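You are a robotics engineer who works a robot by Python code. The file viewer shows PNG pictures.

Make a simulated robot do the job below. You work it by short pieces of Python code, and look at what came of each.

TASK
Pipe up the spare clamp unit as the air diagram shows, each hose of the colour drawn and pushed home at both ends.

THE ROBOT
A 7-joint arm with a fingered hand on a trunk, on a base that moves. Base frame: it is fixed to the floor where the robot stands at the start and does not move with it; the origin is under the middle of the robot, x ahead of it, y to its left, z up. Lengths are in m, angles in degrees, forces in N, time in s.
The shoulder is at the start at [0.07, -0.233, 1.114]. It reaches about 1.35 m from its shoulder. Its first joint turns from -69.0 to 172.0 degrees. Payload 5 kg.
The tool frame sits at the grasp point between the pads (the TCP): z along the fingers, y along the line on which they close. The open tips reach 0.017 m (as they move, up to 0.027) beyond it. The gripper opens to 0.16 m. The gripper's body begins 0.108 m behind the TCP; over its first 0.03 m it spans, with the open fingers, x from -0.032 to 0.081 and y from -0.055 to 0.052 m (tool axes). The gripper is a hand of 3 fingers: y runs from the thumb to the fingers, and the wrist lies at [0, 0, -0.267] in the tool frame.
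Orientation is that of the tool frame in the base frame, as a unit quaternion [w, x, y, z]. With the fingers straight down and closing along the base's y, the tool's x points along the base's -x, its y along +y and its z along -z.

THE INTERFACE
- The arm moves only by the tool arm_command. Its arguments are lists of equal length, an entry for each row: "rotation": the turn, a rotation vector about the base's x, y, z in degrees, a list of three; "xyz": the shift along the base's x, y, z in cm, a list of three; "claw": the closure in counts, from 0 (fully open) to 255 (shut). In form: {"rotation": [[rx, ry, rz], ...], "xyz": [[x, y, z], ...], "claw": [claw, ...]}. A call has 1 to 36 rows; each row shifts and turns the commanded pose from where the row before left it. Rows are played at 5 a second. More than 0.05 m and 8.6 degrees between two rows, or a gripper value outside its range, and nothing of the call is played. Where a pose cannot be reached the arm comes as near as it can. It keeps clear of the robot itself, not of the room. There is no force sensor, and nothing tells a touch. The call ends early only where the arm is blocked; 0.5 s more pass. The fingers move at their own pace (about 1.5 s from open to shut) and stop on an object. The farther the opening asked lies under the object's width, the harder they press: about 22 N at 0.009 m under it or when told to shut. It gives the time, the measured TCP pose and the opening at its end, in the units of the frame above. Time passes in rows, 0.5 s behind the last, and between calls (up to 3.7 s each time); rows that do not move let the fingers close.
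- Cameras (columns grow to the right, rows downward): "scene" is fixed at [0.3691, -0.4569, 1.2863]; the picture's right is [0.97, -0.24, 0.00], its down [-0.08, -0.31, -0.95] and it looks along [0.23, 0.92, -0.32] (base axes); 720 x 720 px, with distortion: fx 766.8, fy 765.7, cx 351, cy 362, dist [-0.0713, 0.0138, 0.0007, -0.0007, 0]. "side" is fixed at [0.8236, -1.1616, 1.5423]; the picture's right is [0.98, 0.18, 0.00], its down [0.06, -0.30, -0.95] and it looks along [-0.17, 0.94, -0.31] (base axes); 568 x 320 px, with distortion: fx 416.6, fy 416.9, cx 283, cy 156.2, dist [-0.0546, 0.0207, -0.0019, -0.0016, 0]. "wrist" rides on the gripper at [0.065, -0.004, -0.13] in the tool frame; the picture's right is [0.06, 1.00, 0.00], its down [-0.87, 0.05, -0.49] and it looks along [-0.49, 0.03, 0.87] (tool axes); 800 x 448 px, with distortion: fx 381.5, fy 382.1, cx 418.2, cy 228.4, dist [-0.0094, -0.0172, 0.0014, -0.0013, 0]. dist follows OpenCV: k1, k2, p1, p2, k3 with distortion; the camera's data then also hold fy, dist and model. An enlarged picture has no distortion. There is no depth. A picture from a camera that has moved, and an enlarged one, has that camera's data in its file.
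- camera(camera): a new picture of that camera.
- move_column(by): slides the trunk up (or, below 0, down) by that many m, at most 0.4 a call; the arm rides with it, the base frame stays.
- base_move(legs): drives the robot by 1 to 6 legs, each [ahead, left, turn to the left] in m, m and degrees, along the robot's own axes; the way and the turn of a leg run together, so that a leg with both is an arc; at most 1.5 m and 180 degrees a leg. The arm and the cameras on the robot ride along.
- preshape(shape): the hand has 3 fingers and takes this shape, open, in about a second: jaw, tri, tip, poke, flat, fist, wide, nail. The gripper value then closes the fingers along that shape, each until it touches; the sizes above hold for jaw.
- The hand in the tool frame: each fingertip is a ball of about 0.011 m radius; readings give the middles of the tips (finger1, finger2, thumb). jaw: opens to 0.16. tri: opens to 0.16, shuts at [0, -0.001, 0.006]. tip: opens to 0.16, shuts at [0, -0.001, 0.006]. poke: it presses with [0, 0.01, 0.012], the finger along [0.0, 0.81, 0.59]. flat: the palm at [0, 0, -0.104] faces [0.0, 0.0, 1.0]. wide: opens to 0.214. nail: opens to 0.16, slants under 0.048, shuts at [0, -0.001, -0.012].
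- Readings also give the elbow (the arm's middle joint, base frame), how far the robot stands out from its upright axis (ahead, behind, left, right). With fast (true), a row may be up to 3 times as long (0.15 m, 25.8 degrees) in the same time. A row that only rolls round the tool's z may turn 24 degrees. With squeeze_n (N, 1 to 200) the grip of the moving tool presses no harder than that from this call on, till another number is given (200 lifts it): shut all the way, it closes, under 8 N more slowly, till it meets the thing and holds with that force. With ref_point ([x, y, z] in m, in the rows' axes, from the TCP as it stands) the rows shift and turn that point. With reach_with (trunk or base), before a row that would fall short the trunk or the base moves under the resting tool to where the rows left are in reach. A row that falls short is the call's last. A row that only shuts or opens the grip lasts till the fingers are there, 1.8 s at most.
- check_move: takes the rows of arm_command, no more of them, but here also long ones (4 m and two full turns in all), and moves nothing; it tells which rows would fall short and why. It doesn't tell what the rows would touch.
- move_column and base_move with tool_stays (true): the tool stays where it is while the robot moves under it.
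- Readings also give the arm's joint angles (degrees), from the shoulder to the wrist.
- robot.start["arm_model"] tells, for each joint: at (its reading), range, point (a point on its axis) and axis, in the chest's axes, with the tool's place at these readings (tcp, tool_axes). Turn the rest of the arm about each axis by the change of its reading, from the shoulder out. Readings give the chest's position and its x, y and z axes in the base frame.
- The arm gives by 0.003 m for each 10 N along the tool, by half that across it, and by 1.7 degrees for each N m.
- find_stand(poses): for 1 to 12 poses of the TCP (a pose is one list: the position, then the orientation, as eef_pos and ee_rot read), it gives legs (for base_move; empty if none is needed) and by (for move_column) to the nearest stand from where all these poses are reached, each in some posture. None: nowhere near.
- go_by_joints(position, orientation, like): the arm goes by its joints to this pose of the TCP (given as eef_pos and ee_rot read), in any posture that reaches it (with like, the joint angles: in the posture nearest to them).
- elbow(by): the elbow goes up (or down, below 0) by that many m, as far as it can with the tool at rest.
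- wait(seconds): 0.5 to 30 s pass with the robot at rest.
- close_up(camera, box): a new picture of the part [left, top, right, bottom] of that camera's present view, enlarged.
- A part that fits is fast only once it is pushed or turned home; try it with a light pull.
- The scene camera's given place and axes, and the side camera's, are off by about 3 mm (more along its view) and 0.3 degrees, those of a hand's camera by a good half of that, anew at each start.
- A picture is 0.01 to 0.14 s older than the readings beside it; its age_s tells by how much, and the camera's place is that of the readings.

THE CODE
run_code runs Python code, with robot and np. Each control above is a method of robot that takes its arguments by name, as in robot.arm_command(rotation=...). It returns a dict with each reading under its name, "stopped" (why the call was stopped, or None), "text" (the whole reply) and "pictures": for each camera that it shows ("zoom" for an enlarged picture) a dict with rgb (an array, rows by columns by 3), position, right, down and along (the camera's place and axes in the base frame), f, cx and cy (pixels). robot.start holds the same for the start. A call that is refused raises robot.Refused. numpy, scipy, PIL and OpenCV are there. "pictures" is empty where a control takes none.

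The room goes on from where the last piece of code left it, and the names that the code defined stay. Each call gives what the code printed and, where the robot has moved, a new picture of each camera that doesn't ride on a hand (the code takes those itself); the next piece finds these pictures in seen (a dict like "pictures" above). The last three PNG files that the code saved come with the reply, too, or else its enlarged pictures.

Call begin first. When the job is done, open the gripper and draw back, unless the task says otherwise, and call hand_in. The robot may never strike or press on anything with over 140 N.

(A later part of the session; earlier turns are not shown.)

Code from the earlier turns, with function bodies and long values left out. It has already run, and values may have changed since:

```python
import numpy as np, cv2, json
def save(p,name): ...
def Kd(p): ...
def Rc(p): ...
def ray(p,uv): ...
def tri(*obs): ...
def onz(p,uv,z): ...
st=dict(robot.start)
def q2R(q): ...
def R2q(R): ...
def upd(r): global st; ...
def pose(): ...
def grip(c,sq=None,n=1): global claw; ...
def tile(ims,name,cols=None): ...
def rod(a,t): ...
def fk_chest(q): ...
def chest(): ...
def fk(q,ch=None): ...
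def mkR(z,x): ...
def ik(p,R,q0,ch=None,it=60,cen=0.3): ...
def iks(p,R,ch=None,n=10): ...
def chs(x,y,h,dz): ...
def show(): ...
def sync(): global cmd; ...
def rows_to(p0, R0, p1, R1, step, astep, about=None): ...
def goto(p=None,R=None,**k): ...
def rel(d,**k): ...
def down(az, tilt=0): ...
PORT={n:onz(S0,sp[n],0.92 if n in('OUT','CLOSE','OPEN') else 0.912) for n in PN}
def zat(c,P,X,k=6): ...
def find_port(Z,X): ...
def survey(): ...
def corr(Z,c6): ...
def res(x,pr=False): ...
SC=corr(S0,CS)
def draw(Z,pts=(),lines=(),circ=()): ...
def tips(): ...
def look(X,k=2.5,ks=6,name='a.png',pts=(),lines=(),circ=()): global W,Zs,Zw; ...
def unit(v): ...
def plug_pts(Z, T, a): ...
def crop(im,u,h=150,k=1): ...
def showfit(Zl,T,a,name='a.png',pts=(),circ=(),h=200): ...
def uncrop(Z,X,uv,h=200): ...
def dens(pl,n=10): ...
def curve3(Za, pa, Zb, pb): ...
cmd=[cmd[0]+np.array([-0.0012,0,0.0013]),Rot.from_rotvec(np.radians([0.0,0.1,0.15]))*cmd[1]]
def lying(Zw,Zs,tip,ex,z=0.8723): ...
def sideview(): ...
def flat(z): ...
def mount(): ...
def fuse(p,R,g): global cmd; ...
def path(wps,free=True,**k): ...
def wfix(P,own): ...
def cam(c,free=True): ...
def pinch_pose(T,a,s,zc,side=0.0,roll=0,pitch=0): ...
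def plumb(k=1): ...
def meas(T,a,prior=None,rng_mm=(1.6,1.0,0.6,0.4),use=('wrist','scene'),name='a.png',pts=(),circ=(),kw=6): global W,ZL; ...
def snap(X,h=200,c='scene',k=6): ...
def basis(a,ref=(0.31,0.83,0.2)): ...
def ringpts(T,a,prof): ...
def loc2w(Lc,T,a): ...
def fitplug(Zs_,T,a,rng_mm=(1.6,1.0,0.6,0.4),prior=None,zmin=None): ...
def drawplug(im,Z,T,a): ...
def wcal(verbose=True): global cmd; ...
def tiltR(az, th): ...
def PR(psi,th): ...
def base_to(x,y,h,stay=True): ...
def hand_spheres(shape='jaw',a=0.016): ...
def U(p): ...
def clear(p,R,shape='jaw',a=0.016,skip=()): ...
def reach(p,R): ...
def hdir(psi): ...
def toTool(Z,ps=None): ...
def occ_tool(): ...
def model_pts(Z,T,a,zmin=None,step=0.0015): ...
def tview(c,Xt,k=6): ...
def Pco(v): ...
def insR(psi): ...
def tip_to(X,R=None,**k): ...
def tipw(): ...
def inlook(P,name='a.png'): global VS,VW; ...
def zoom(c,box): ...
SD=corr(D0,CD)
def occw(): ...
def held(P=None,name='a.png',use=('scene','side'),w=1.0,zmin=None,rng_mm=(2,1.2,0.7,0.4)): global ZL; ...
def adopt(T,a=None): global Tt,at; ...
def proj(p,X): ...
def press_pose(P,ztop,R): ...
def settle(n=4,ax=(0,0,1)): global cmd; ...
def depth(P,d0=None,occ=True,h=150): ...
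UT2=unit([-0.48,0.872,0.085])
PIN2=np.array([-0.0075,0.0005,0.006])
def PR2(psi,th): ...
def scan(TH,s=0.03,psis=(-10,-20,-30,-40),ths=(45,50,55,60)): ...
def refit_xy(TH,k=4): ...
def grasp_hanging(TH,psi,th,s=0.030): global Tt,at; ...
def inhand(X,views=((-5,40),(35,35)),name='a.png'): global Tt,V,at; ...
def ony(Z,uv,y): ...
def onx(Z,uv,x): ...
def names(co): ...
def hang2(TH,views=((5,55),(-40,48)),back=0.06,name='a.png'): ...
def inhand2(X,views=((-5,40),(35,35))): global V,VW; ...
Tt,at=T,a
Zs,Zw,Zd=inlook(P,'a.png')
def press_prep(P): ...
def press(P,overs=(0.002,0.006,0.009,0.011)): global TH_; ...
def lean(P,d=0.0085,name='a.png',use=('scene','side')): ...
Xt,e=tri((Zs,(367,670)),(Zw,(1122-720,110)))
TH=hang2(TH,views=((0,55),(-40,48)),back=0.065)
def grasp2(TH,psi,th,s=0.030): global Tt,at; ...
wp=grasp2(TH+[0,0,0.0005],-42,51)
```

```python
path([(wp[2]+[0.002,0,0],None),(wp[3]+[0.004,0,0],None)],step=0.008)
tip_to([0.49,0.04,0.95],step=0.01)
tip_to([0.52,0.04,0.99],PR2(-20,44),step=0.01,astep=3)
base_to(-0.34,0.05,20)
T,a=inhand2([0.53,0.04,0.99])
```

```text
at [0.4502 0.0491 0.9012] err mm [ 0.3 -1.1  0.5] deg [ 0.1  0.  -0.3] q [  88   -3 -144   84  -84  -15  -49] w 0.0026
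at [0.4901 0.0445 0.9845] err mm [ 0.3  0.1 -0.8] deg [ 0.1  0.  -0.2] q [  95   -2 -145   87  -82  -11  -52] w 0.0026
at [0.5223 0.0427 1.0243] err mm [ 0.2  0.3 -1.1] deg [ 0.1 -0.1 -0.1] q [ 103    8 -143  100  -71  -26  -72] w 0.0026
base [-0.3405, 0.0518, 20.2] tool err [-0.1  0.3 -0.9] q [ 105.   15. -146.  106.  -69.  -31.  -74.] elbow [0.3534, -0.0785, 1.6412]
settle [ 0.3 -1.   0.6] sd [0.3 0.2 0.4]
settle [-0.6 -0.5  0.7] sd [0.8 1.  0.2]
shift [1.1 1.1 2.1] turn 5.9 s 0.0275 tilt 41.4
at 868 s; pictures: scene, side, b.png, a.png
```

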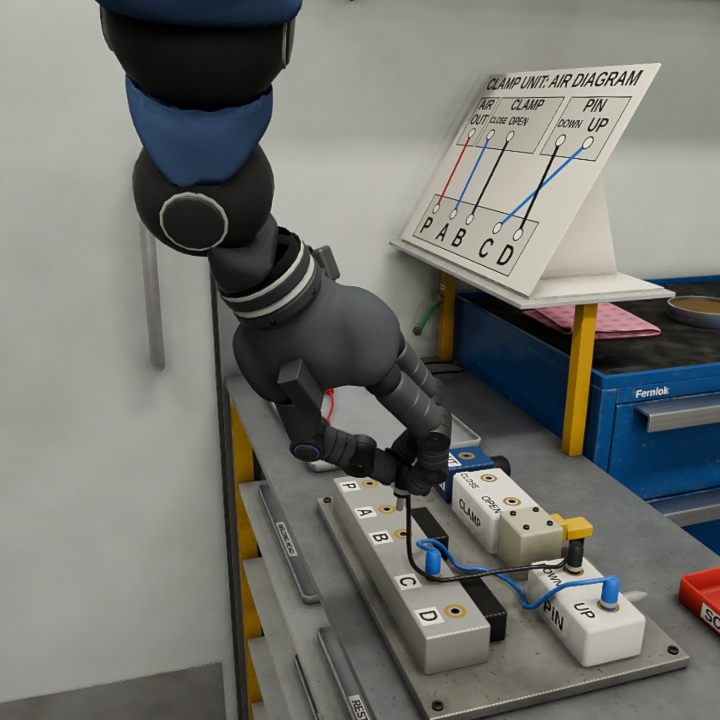

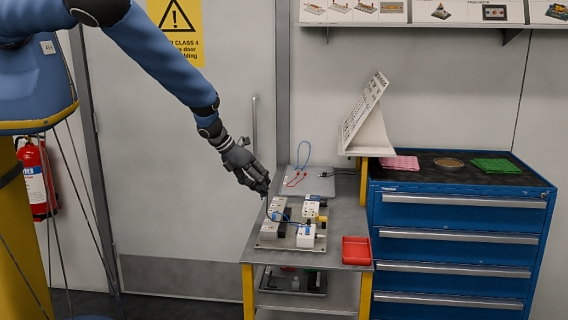

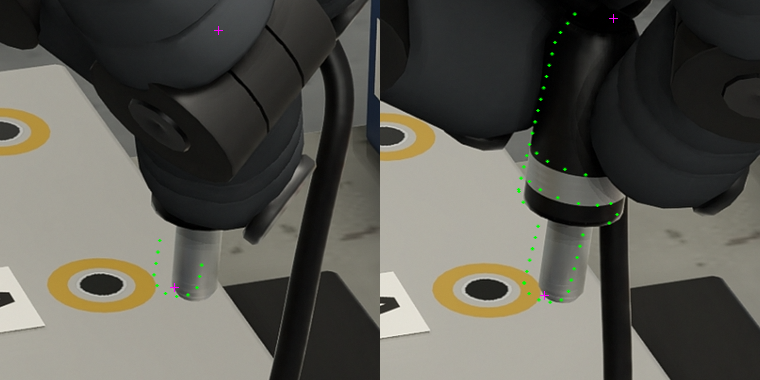

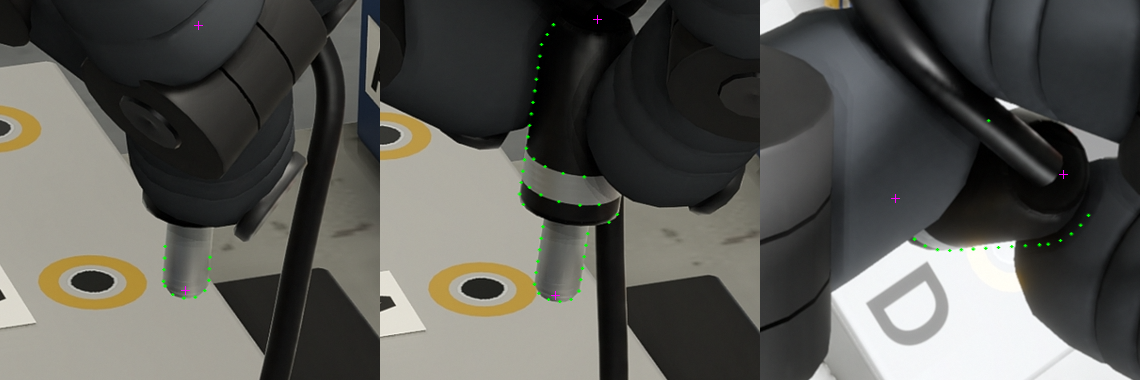

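```python
Tt,at=T,a
P=PORT['D']
for psi in (-20,-10,0,10):
    R=insR(psi); p=P-[0,0,0.008]-R.apply(Tt)
    print(psi, {k:float(v) for k,v in clear(p,R,a=0.002).items()},{k:float(v) for k,v in clear(p,R,a=0.02).items()}, reach(p,R))
R=insR(5)
tip_to([0.60,0.01,1.0],R,step=0.01,astep=3)
tip_to([0.605,0.005,0.95],R,step=0.008)
upd(robot.wait(seconds=0.5))
look(np.array([0.60,0.02,0.92]),1.2,2.5)
```

```text
-20 {'C': 0.7, 'manifold': 5.3, 'plate': 44.8} {'C': -6.6, 'manifold': 3.8, 'plate': 43.3} True
-10 {'manifold': 5.3, 'C': 7.4, 'plate': 44.8} {'C': 0.3, 'manifold': 3.8, 'plate': 43.3} True
0 {'manifold': 5.3, 'C': 11.9, 'plate': 44.8} {'manifold': 3.8, 'C': 6.3, 'plate': 43.3} True
10 {'manifold': 5.3, 'C': 15.9, 'plate': 44.8} {'manifold': 3.8, 'C': 11.0, 'plate': 43.3} True
at [0.5998 0.0162 1.0353] err mm [ 0.9 -0.1 -0.2] deg [ 0.2  0.1 -0. ] q [  98   46 -129  107  -41  -43 -155] w 0.0004
at [0.605  0.0114 0.9856] err mm [1.1 0.1 0.1] deg [-0.  0.  0.] q [  95   45 -131  104  -36  -44 -157] w 0.0004
at 873 s; pictures: scene, side, a.png
```

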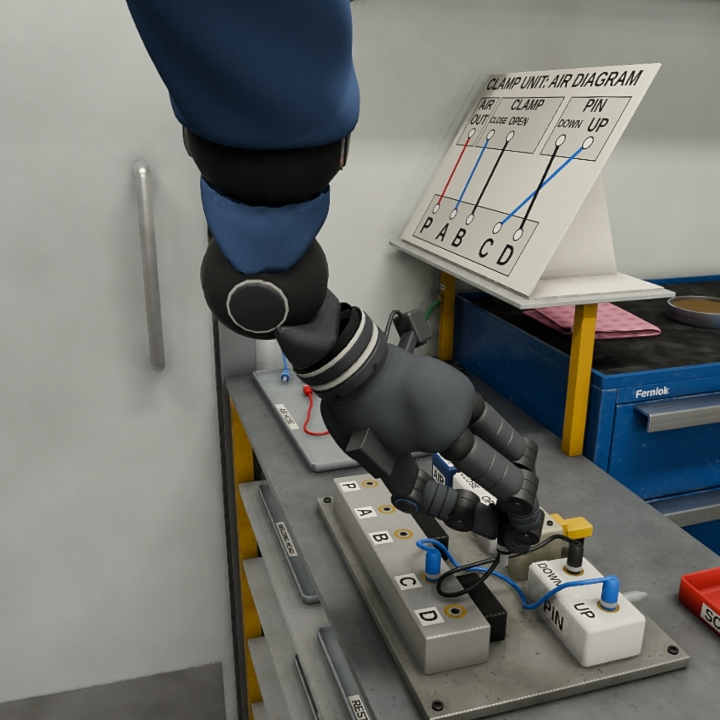

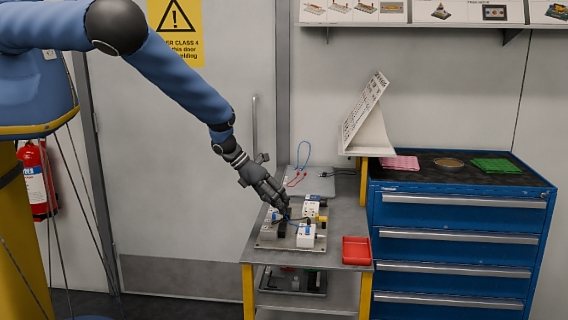

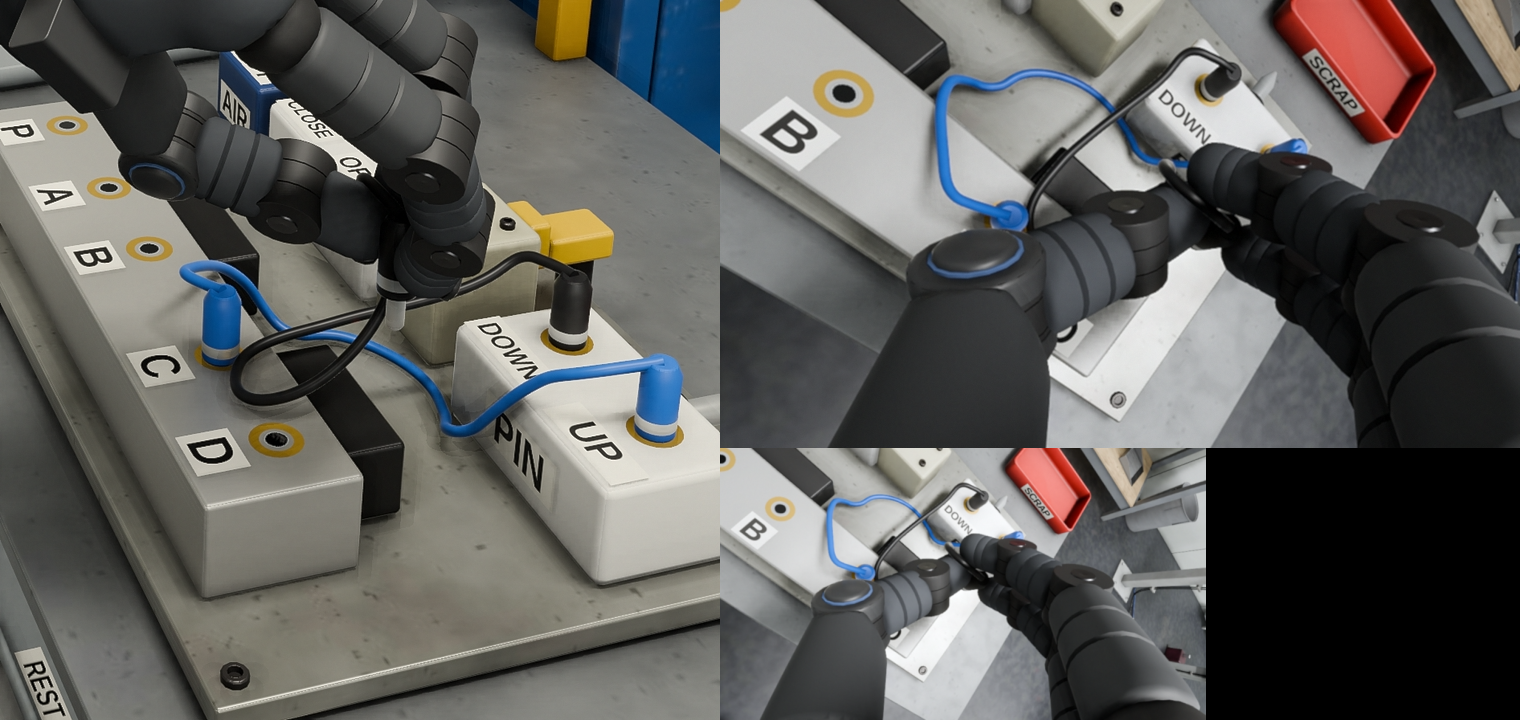

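```python
tip_to([0.61,-0.02,0.99],R,step=0.008,verbose=False)
tip_to([0.625,-0.085,0.975],R,step=0.008)
print(st['elbow'])
upd(robot.wait(seconds=0.5))
look(np.array([0.60,-0.01,0.92]),1.2,2.5)
```

```text
at [ 0.6254 -0.078   1.0103] err mm [ 1.5  0.7 -0.2] deg [ 0.   0.  -0.1] q [ 100   54 -134  105  -31  -40 -167] w 0.0004
[0.2822, -0.4321, 1.5551]
at 877 s; pictures: scene, side, a.png
```

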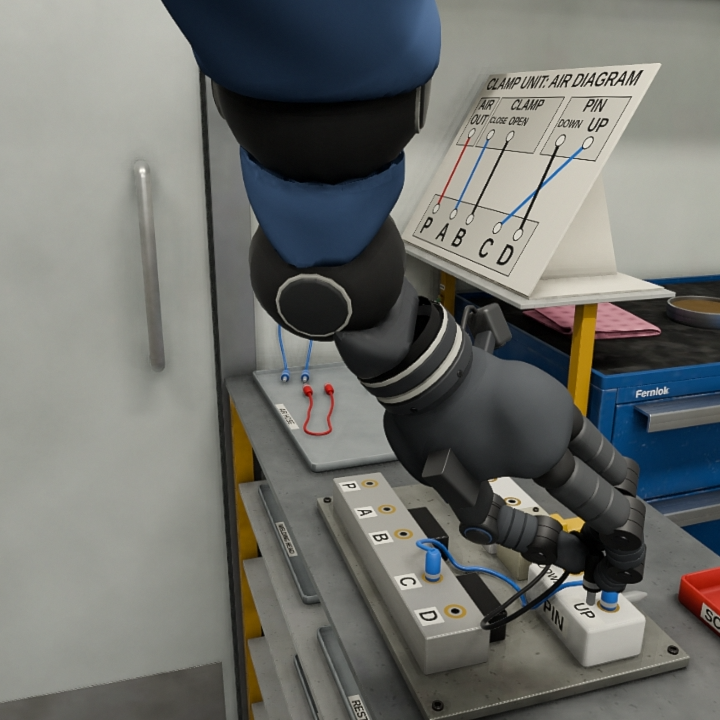

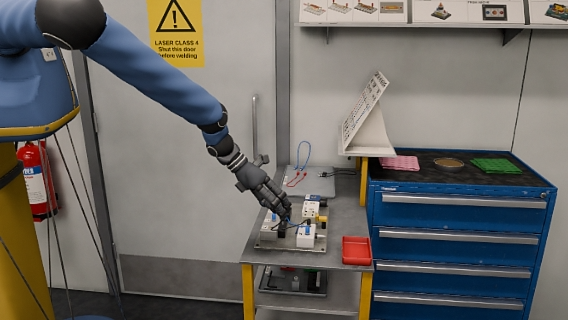

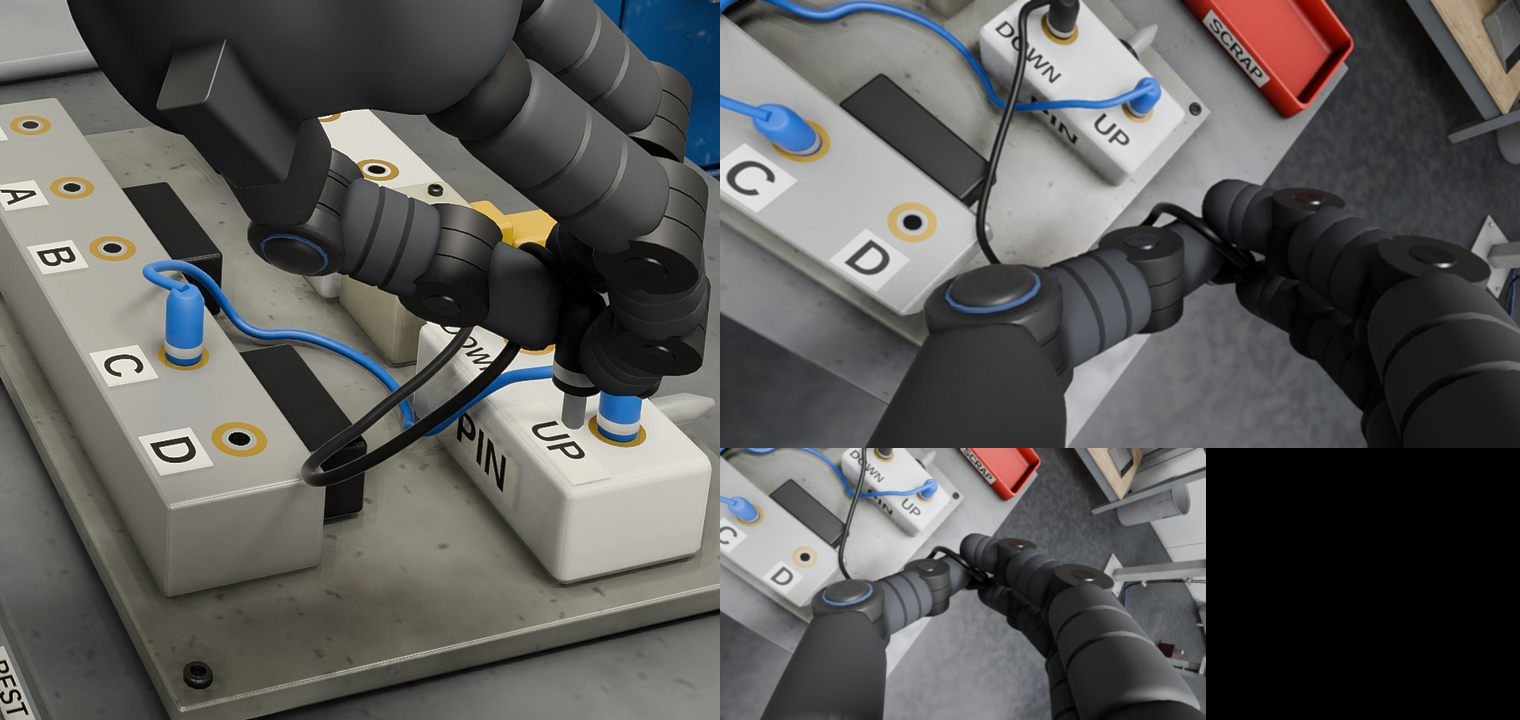

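```python
tip_to([0.625,-0.075,0.925],R,step=0.007,verbose=False)
tip_to([0.575,-0.07,0.925],R,step=0.007,verbose=False)
upd(robot.wait(seconds=0.5)); print(st['elbow'])
look(np.array([0.60,-0.01,0.91]),1.2,2.5)
```

```text
[0.2932, -0.4212, 1.5277]
at 882 s; pictures: scene, side, a.png
```

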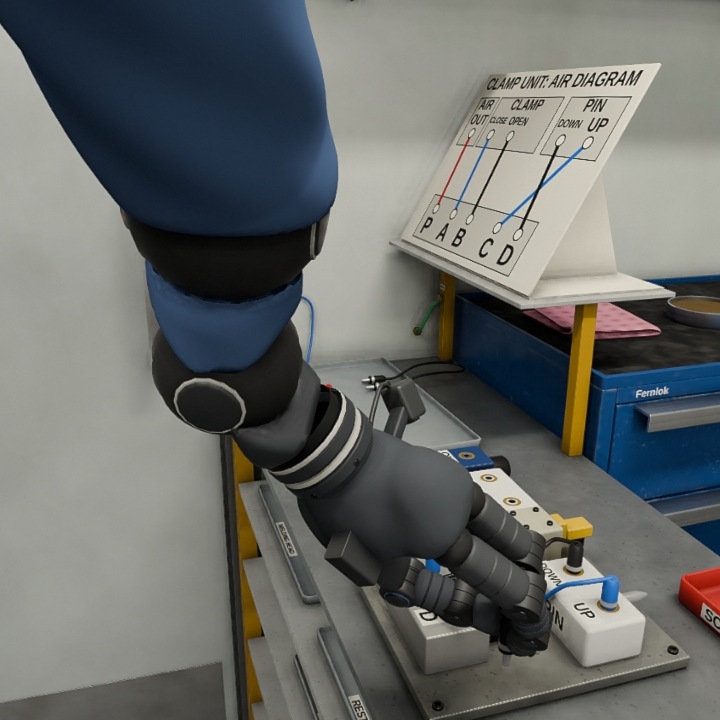

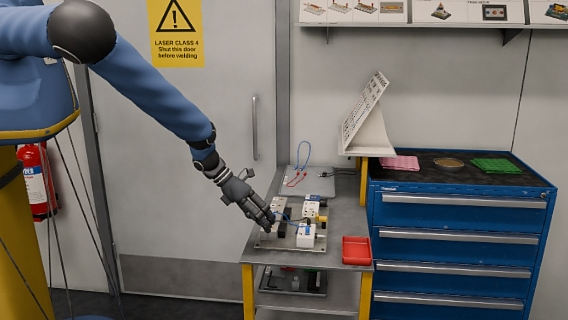

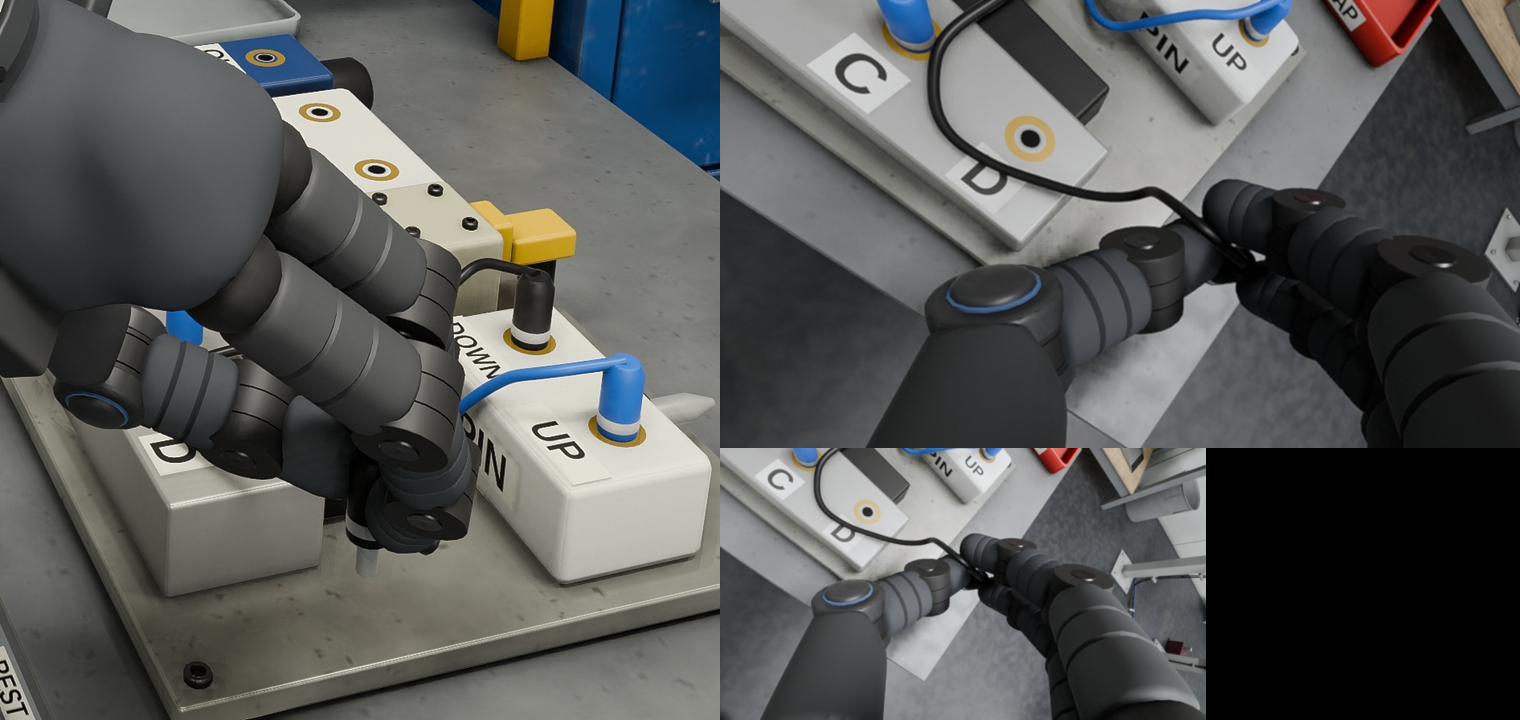

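```python
tip_to([0.565,-0.03,0.93],R,step=0.007,verbose=False)
tip_to(P+[0,0,0.012],R,step=0.006,verbose=False)
upd(robot.wait(seconds=0.5)); print(st['fingertips'])
look(np.array([0.58,0.02,0.92]),1.2,3)
```

```text
[[0.0149, -0.0002, 0.004], [-0.0149, 0.0147, 0.0064], [-0.0004, -0.0137, 0.0042]]
at 886 s; pictures: scene, side, a.png
```

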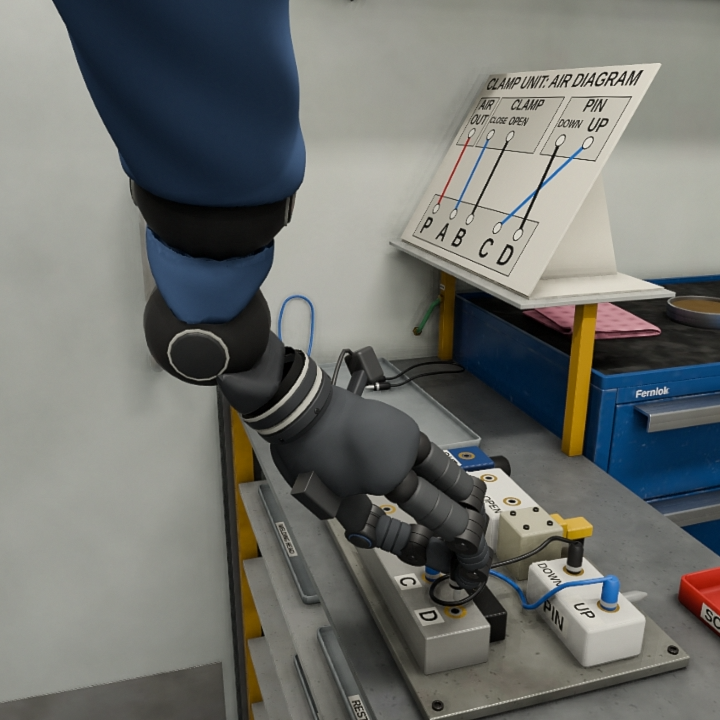

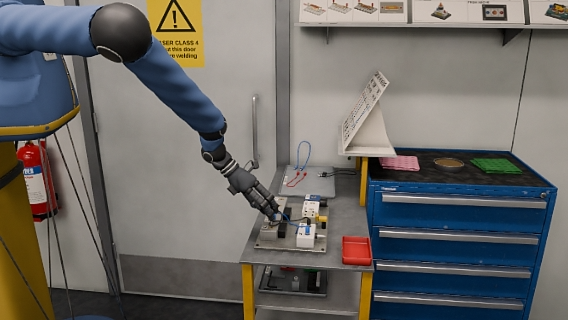

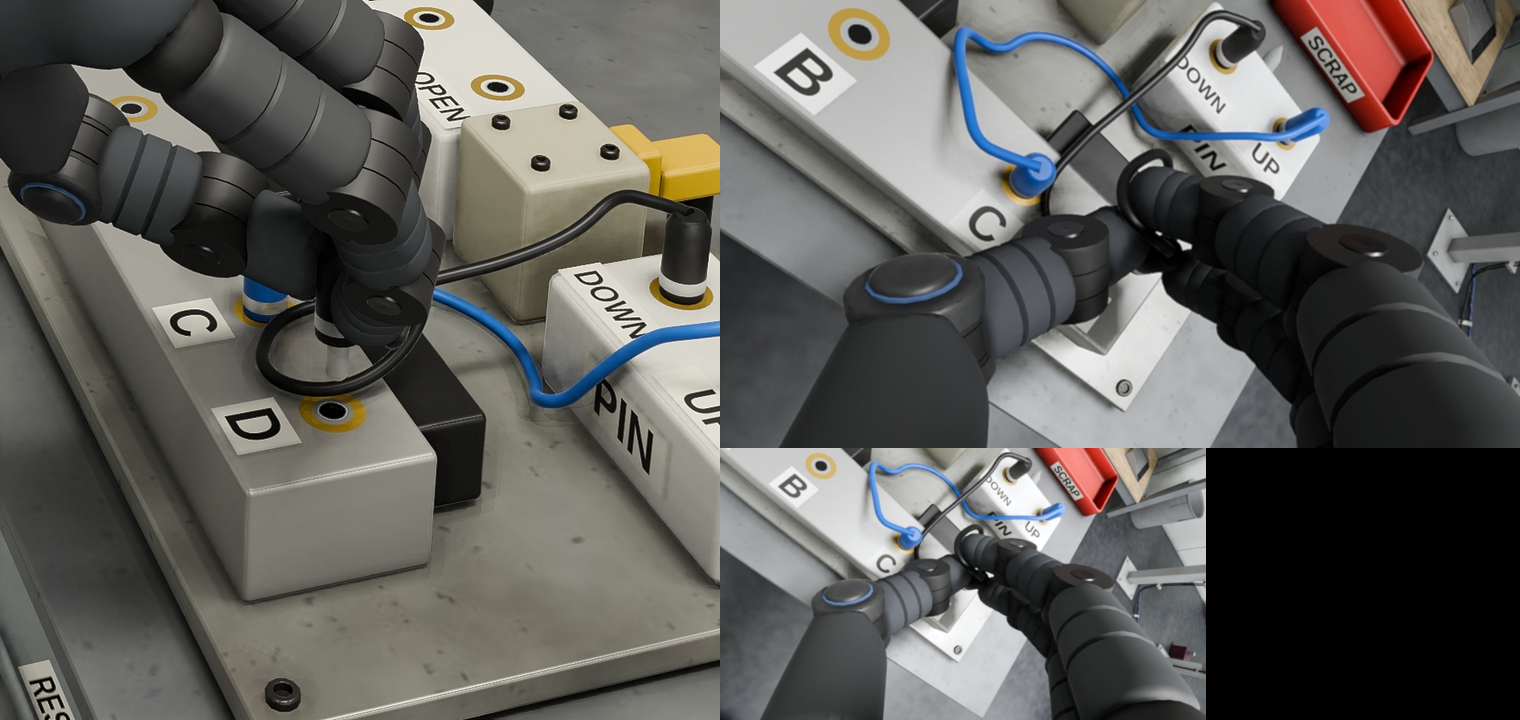

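```python
Zs=zat('scene',SC,P+[0,0,0.012],6); Zd=zat('side',SD,P+[0,0,0.012],6)
a_=crop(draw(Zs,pts=[P]),proj(Zs,P+[0,0,0.012]),240); b_=crop(draw(Zd,pts=[P]),proj(Zd,P+[0,0,0.012]),80,3)
tile([a_,b_],'a.png')
```

```text
at 886 s; pictures: a.png
```

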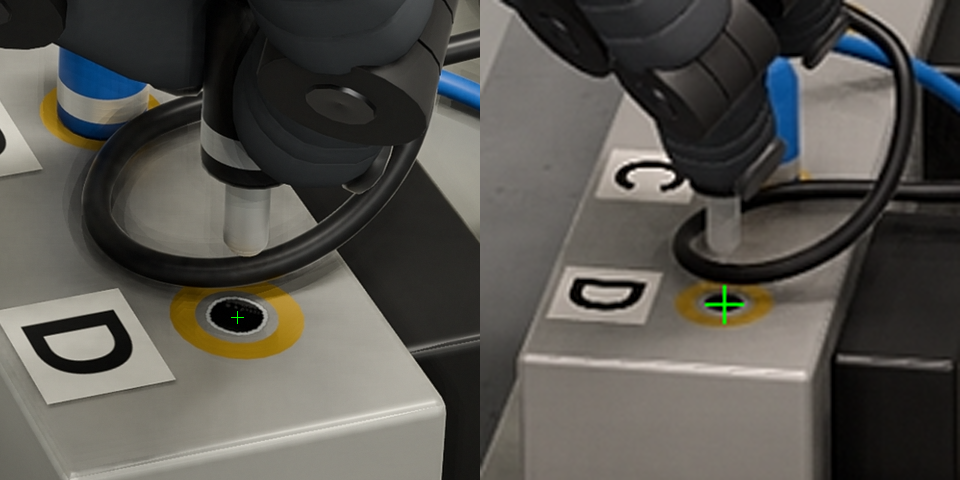

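```python
tip_to(P+[0,-0.002,0.004],R,step=0.003,verbose=False); settle(2)
T,a=held(P,name='b.png',use=('scene','side','wrist'),w=2)
Zs,Zw,Zd=inlook(P,'a.png')
```

```text
settle [ 0.4 -0.3 -0.3] sd [0.5 0.8 0.3]
tip-pred [-0.1  0.2 -0.2] tip-port [ 0.1 -1.8  3.4] lean deg [0.4 1.4]
at 887 s; pictures: scene, side, b.png, a.png
```

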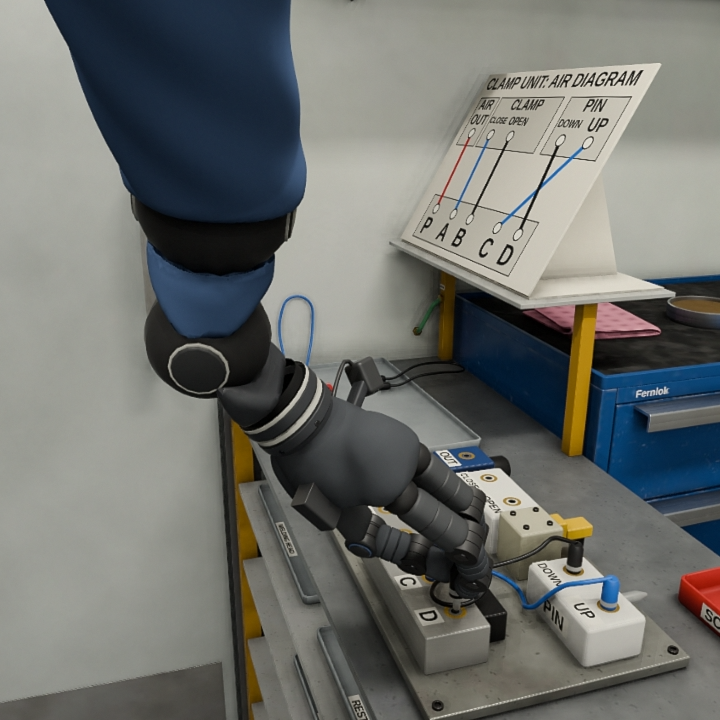

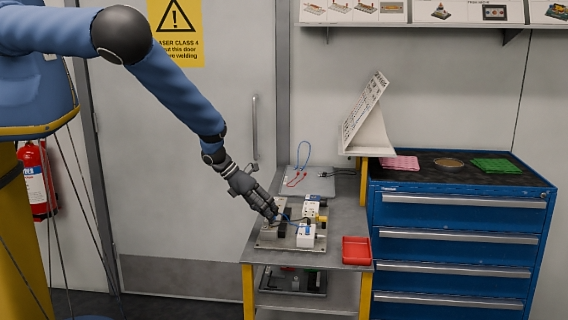

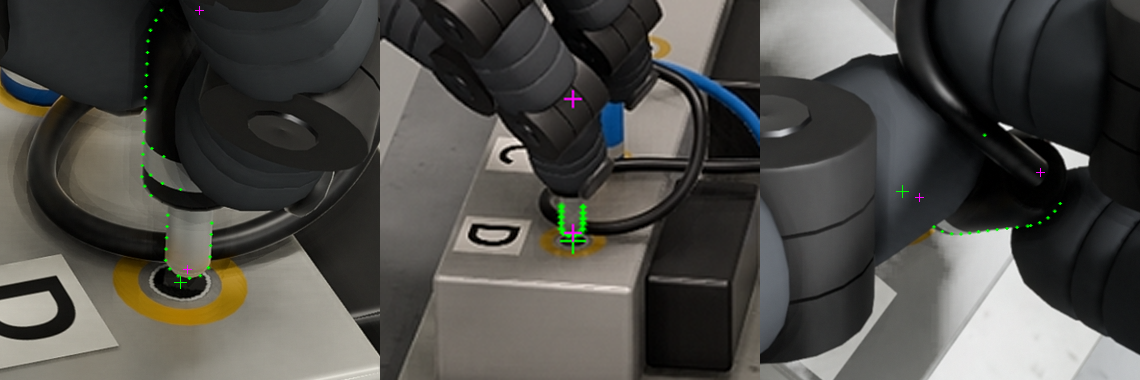

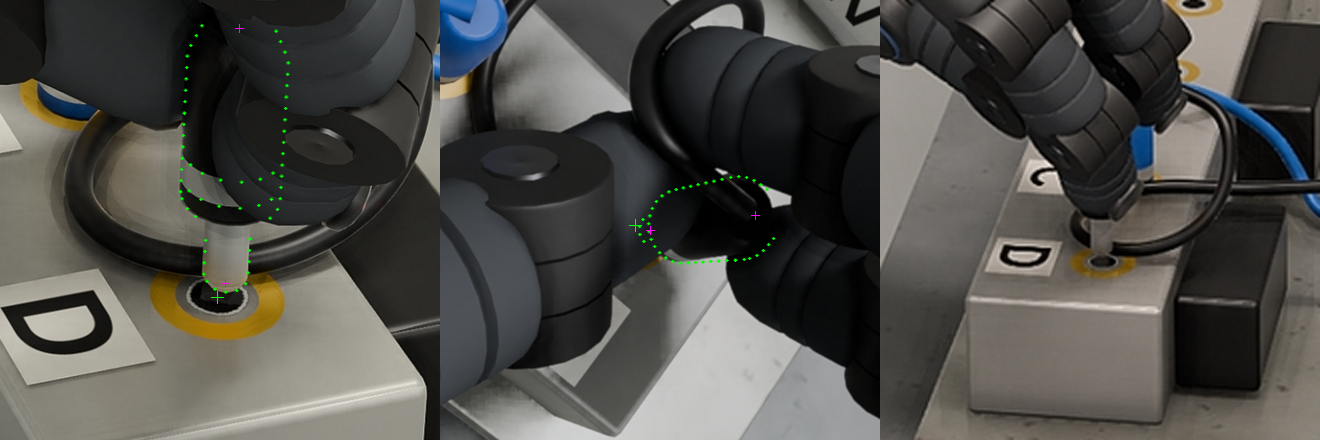

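```python
adopt(T)
tip_to(P+[0,0,0.0015],step=0.002,free=False); settle(2)
T,a=held(P,name='b.png',use=('scene','side','wrist'),w=2); adopt(T)
tip_to(P+[0,0,0.0003],step=0.002,free=False)
tip_to(P+[0,0,-0.004],step=0.0015,free=False)
d,im1=depth(P); ims=[im1]
if d>0.002:
    tip_to(P+[0,0,-0.0095],step=0.0015,free=False)
    d,im2=depth(P); ims.append(im2)
print(st['fingertips'])
tile(ims,'a.png')
```

```text
at [0.5689 0.0175 0.9481] err mm [-0.3  0.3  0.5] deg [ 0. -0. -0.] q [  93   44 -132  106  -34  -48 -156] w 0.0
settle [-0.4  0.7 -0.5] sd [0.1 0.4 0.8]
tip-pred [ 0.1 -0.   0.5] tip-port [-0.3  0.6  1.5] lean deg [0.4 1.3]
at [0.5691 0.0183 0.9474] err mm [0.1 1.1 1.5] deg [ 0. -0. -0.] q [  93   44 -132  106  -34  -48 -156] w 0.0
at [0.5688 0.0167 0.9436] err mm [-0.2 -0.5  2. ] deg [ 0. -0. -0.] q [  92   43 -133  105  -33  -48 -156] w 0.0
depth 2.3 (score 6.7)
at [0.5689 0.0168 0.9379] err mm [-0.1 -0.4  1.8] deg [ 0. -0. -0.] q [  92   43 -133  105  -33  -48 -156] w 0.0
depth 6.6 (score 5.7)
[[0.0149, -0.0002, 0.004], [-0.0149, 0.0147, 0.0064], [-0.0003, -0.0112, 0.0031]]
at 891 s; pictures: scene, side, b.png, a.png
```

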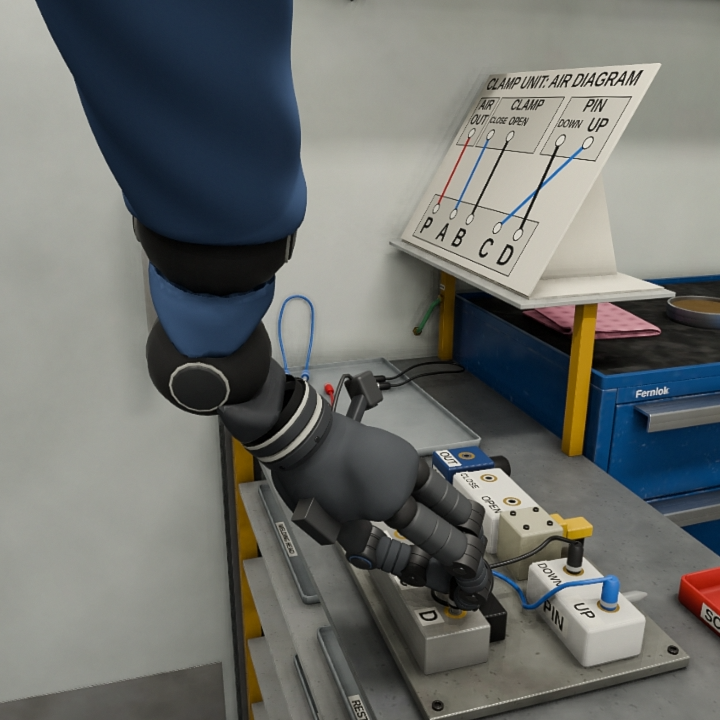

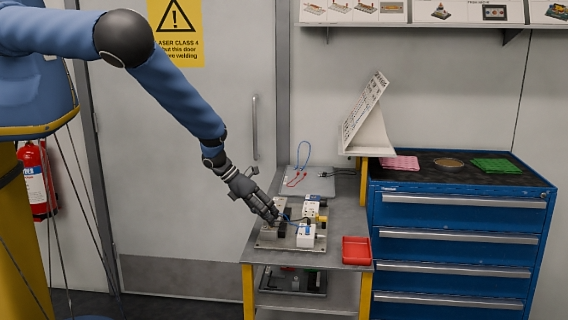

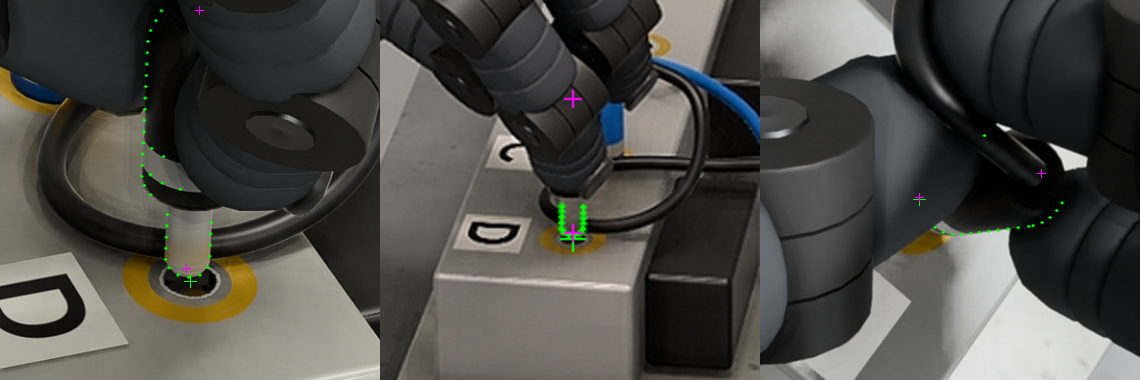

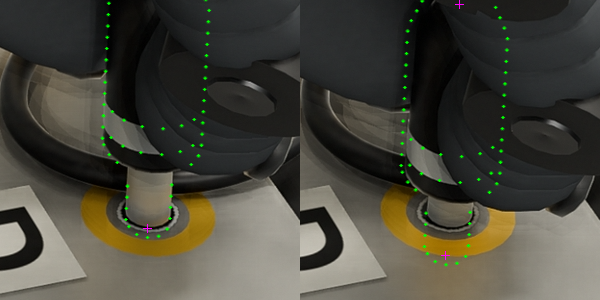

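```python
tip_to(P+[0,0,-0.0118],step=0.0015,free=False)
d,im0=depth(P)
tip_to(P+[0,0,-0.0088],step=0.002,free=False)
grip(240); d,im1=depth(P); grip(228); rel([0,0,0.002],step=0.002,free=False); grip(214)
d,im2=depth(P)
print([np.round((t-P)*1000,1) for t in tips()])
tile([im0,im1,im2],'b.png')
look(np.array([0.58,0.02,0.92]),1.2,4)
```

```text
at [0.5689 0.0168 0.9374] err mm [-0.1 -0.4  3.6] deg [ 0.  -0.2 -0.1] q [  92   43 -133  105  -32  -48 -156] w 0.0
depth 7.7 (score 4.4)
at [0.5691 0.0171 0.9378] err mm [ 0.1 -0.1  1. ] deg [-0.1 -0.   0. ] q [  92   43 -133  105  -33  -48 -156] w 0.0
depth 7.2 (score 7.6)
at [0.5701 0.0164 0.9397] err mm [ 1.1 -0.8  0.9] deg [-0.2 -0.1 -0.1] q [  92   43 -133  105  -33  -48 -156] w 0.017
depth 7.0 (score 13.3)
[array([24.2, -0.7, 42. ]), array([  8. , -20.4,  26.4]), array([-11.6,  24.4,  13.8])]
at 895 s; pictures: scene, side, b.png, a.png
```

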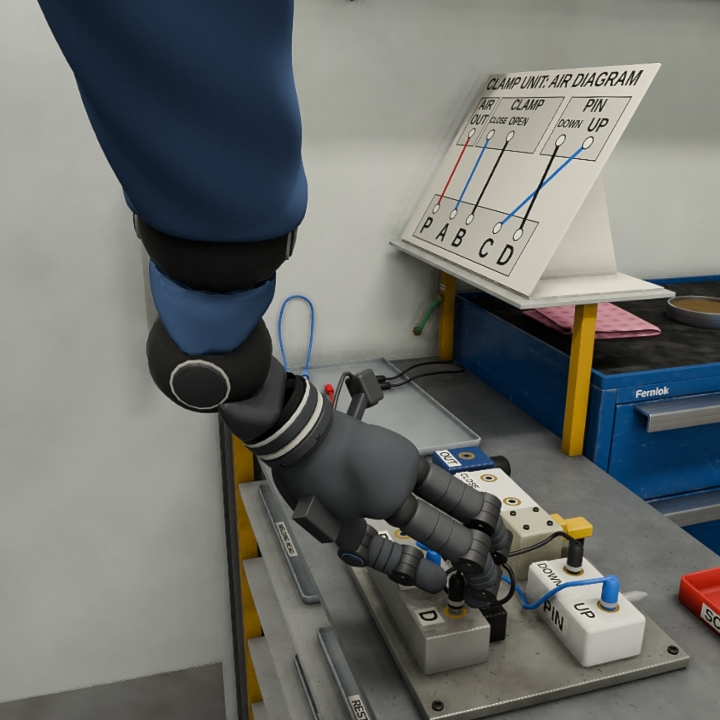

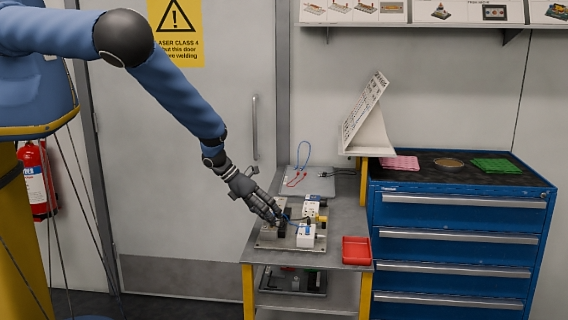

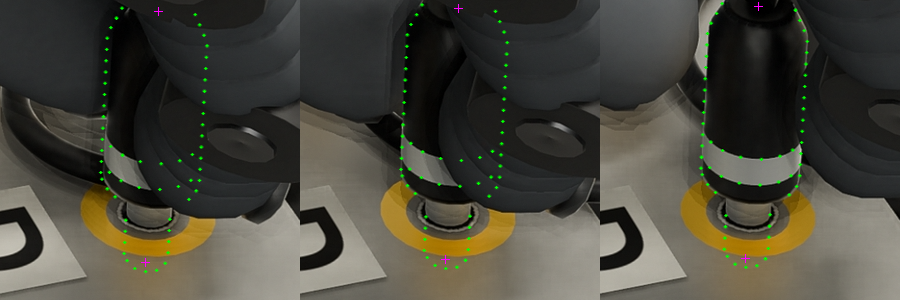

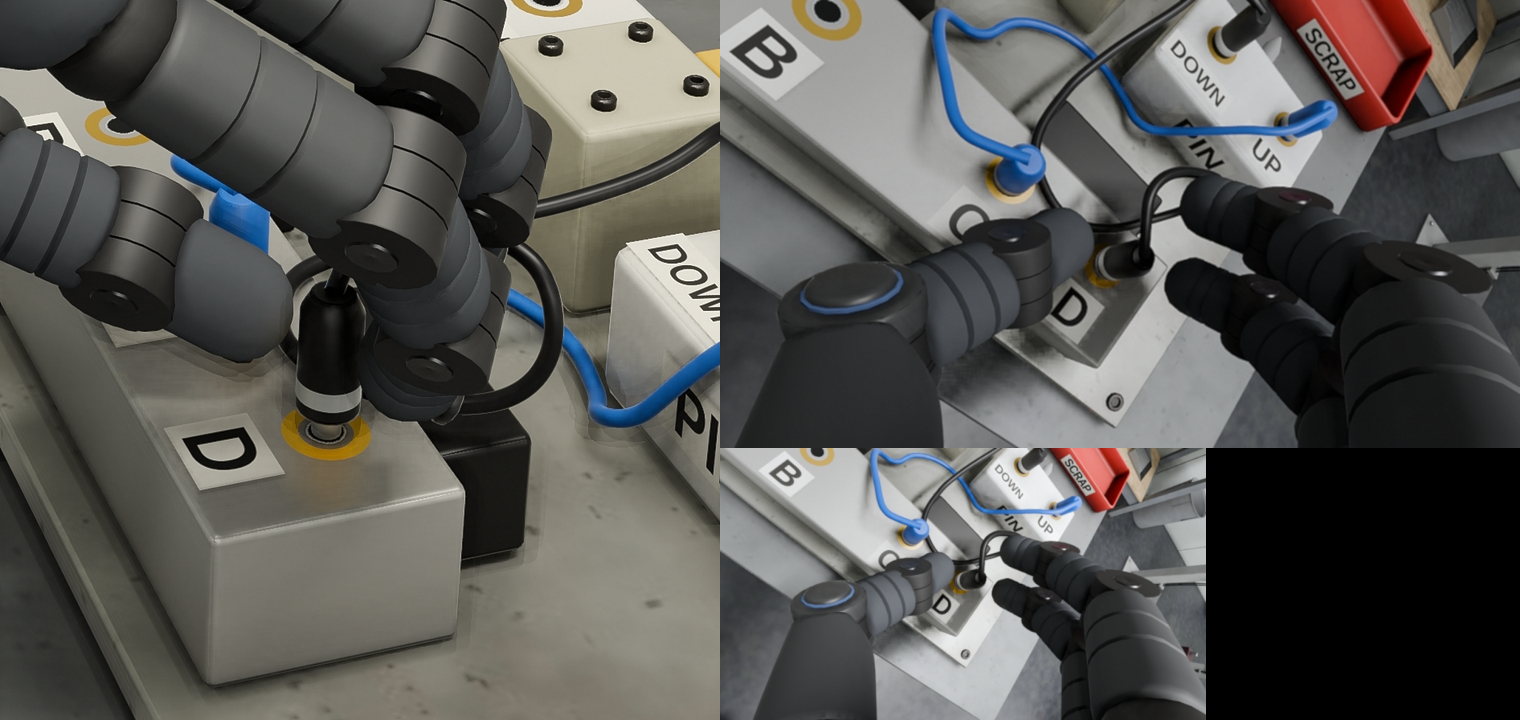

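```python
rel([-0.007,-0.003,0.013],step=0.004,free=False)
rel([-0.02,0,0.016],step=0.005,free=False)
d,im=depth(P)
rel([-0.015,0,0.05],step=0.01)
d,im=depth(P)
press_prep(P)
look(np.array([0.60,0.02,0.92]),1.2,3.5)
```

```text
at [0.5628 0.0141 0.9522] err mm [0.8 0.2 0.1] deg [-0.2 -0.1 -0.1] q [  93   44 -132  107  -34  -48 -155] w 0.0253
at [0.542  0.0145 0.9689] err mm [0.  0.6 0.8] deg [-0.2 -0.1 -0.1] q [  94   45 -132  110  -38  -50 -153] w 0.0253
depth 7.0 (score 13.2)
at [0.5265 0.0146 1.0185] err mm [-0.5  0.7  0.4] deg [-0.2 -0.1 -0.1] q [  96   48 -127  115  -47  -50 -149] w 0.0253
depth 7.0 (score 13.2)
at [0.5709 0.0069 0.9742] err mm [ 0.6 -0.2  0.1] deg [-0.   0.   0.2] q [  89   41 -113   83  -66    2 -118] w 0.0
settle [-0.3  0.6  0.4] sd [0.3 0.9 0.3]
[[0.0155, 0.0044, 0.0052], [-0.0147, 0.0052, 0.0051], [-0.0001, -0.0032, 0.0021]]
at 908 s; pictures: scene, side, a.png
```

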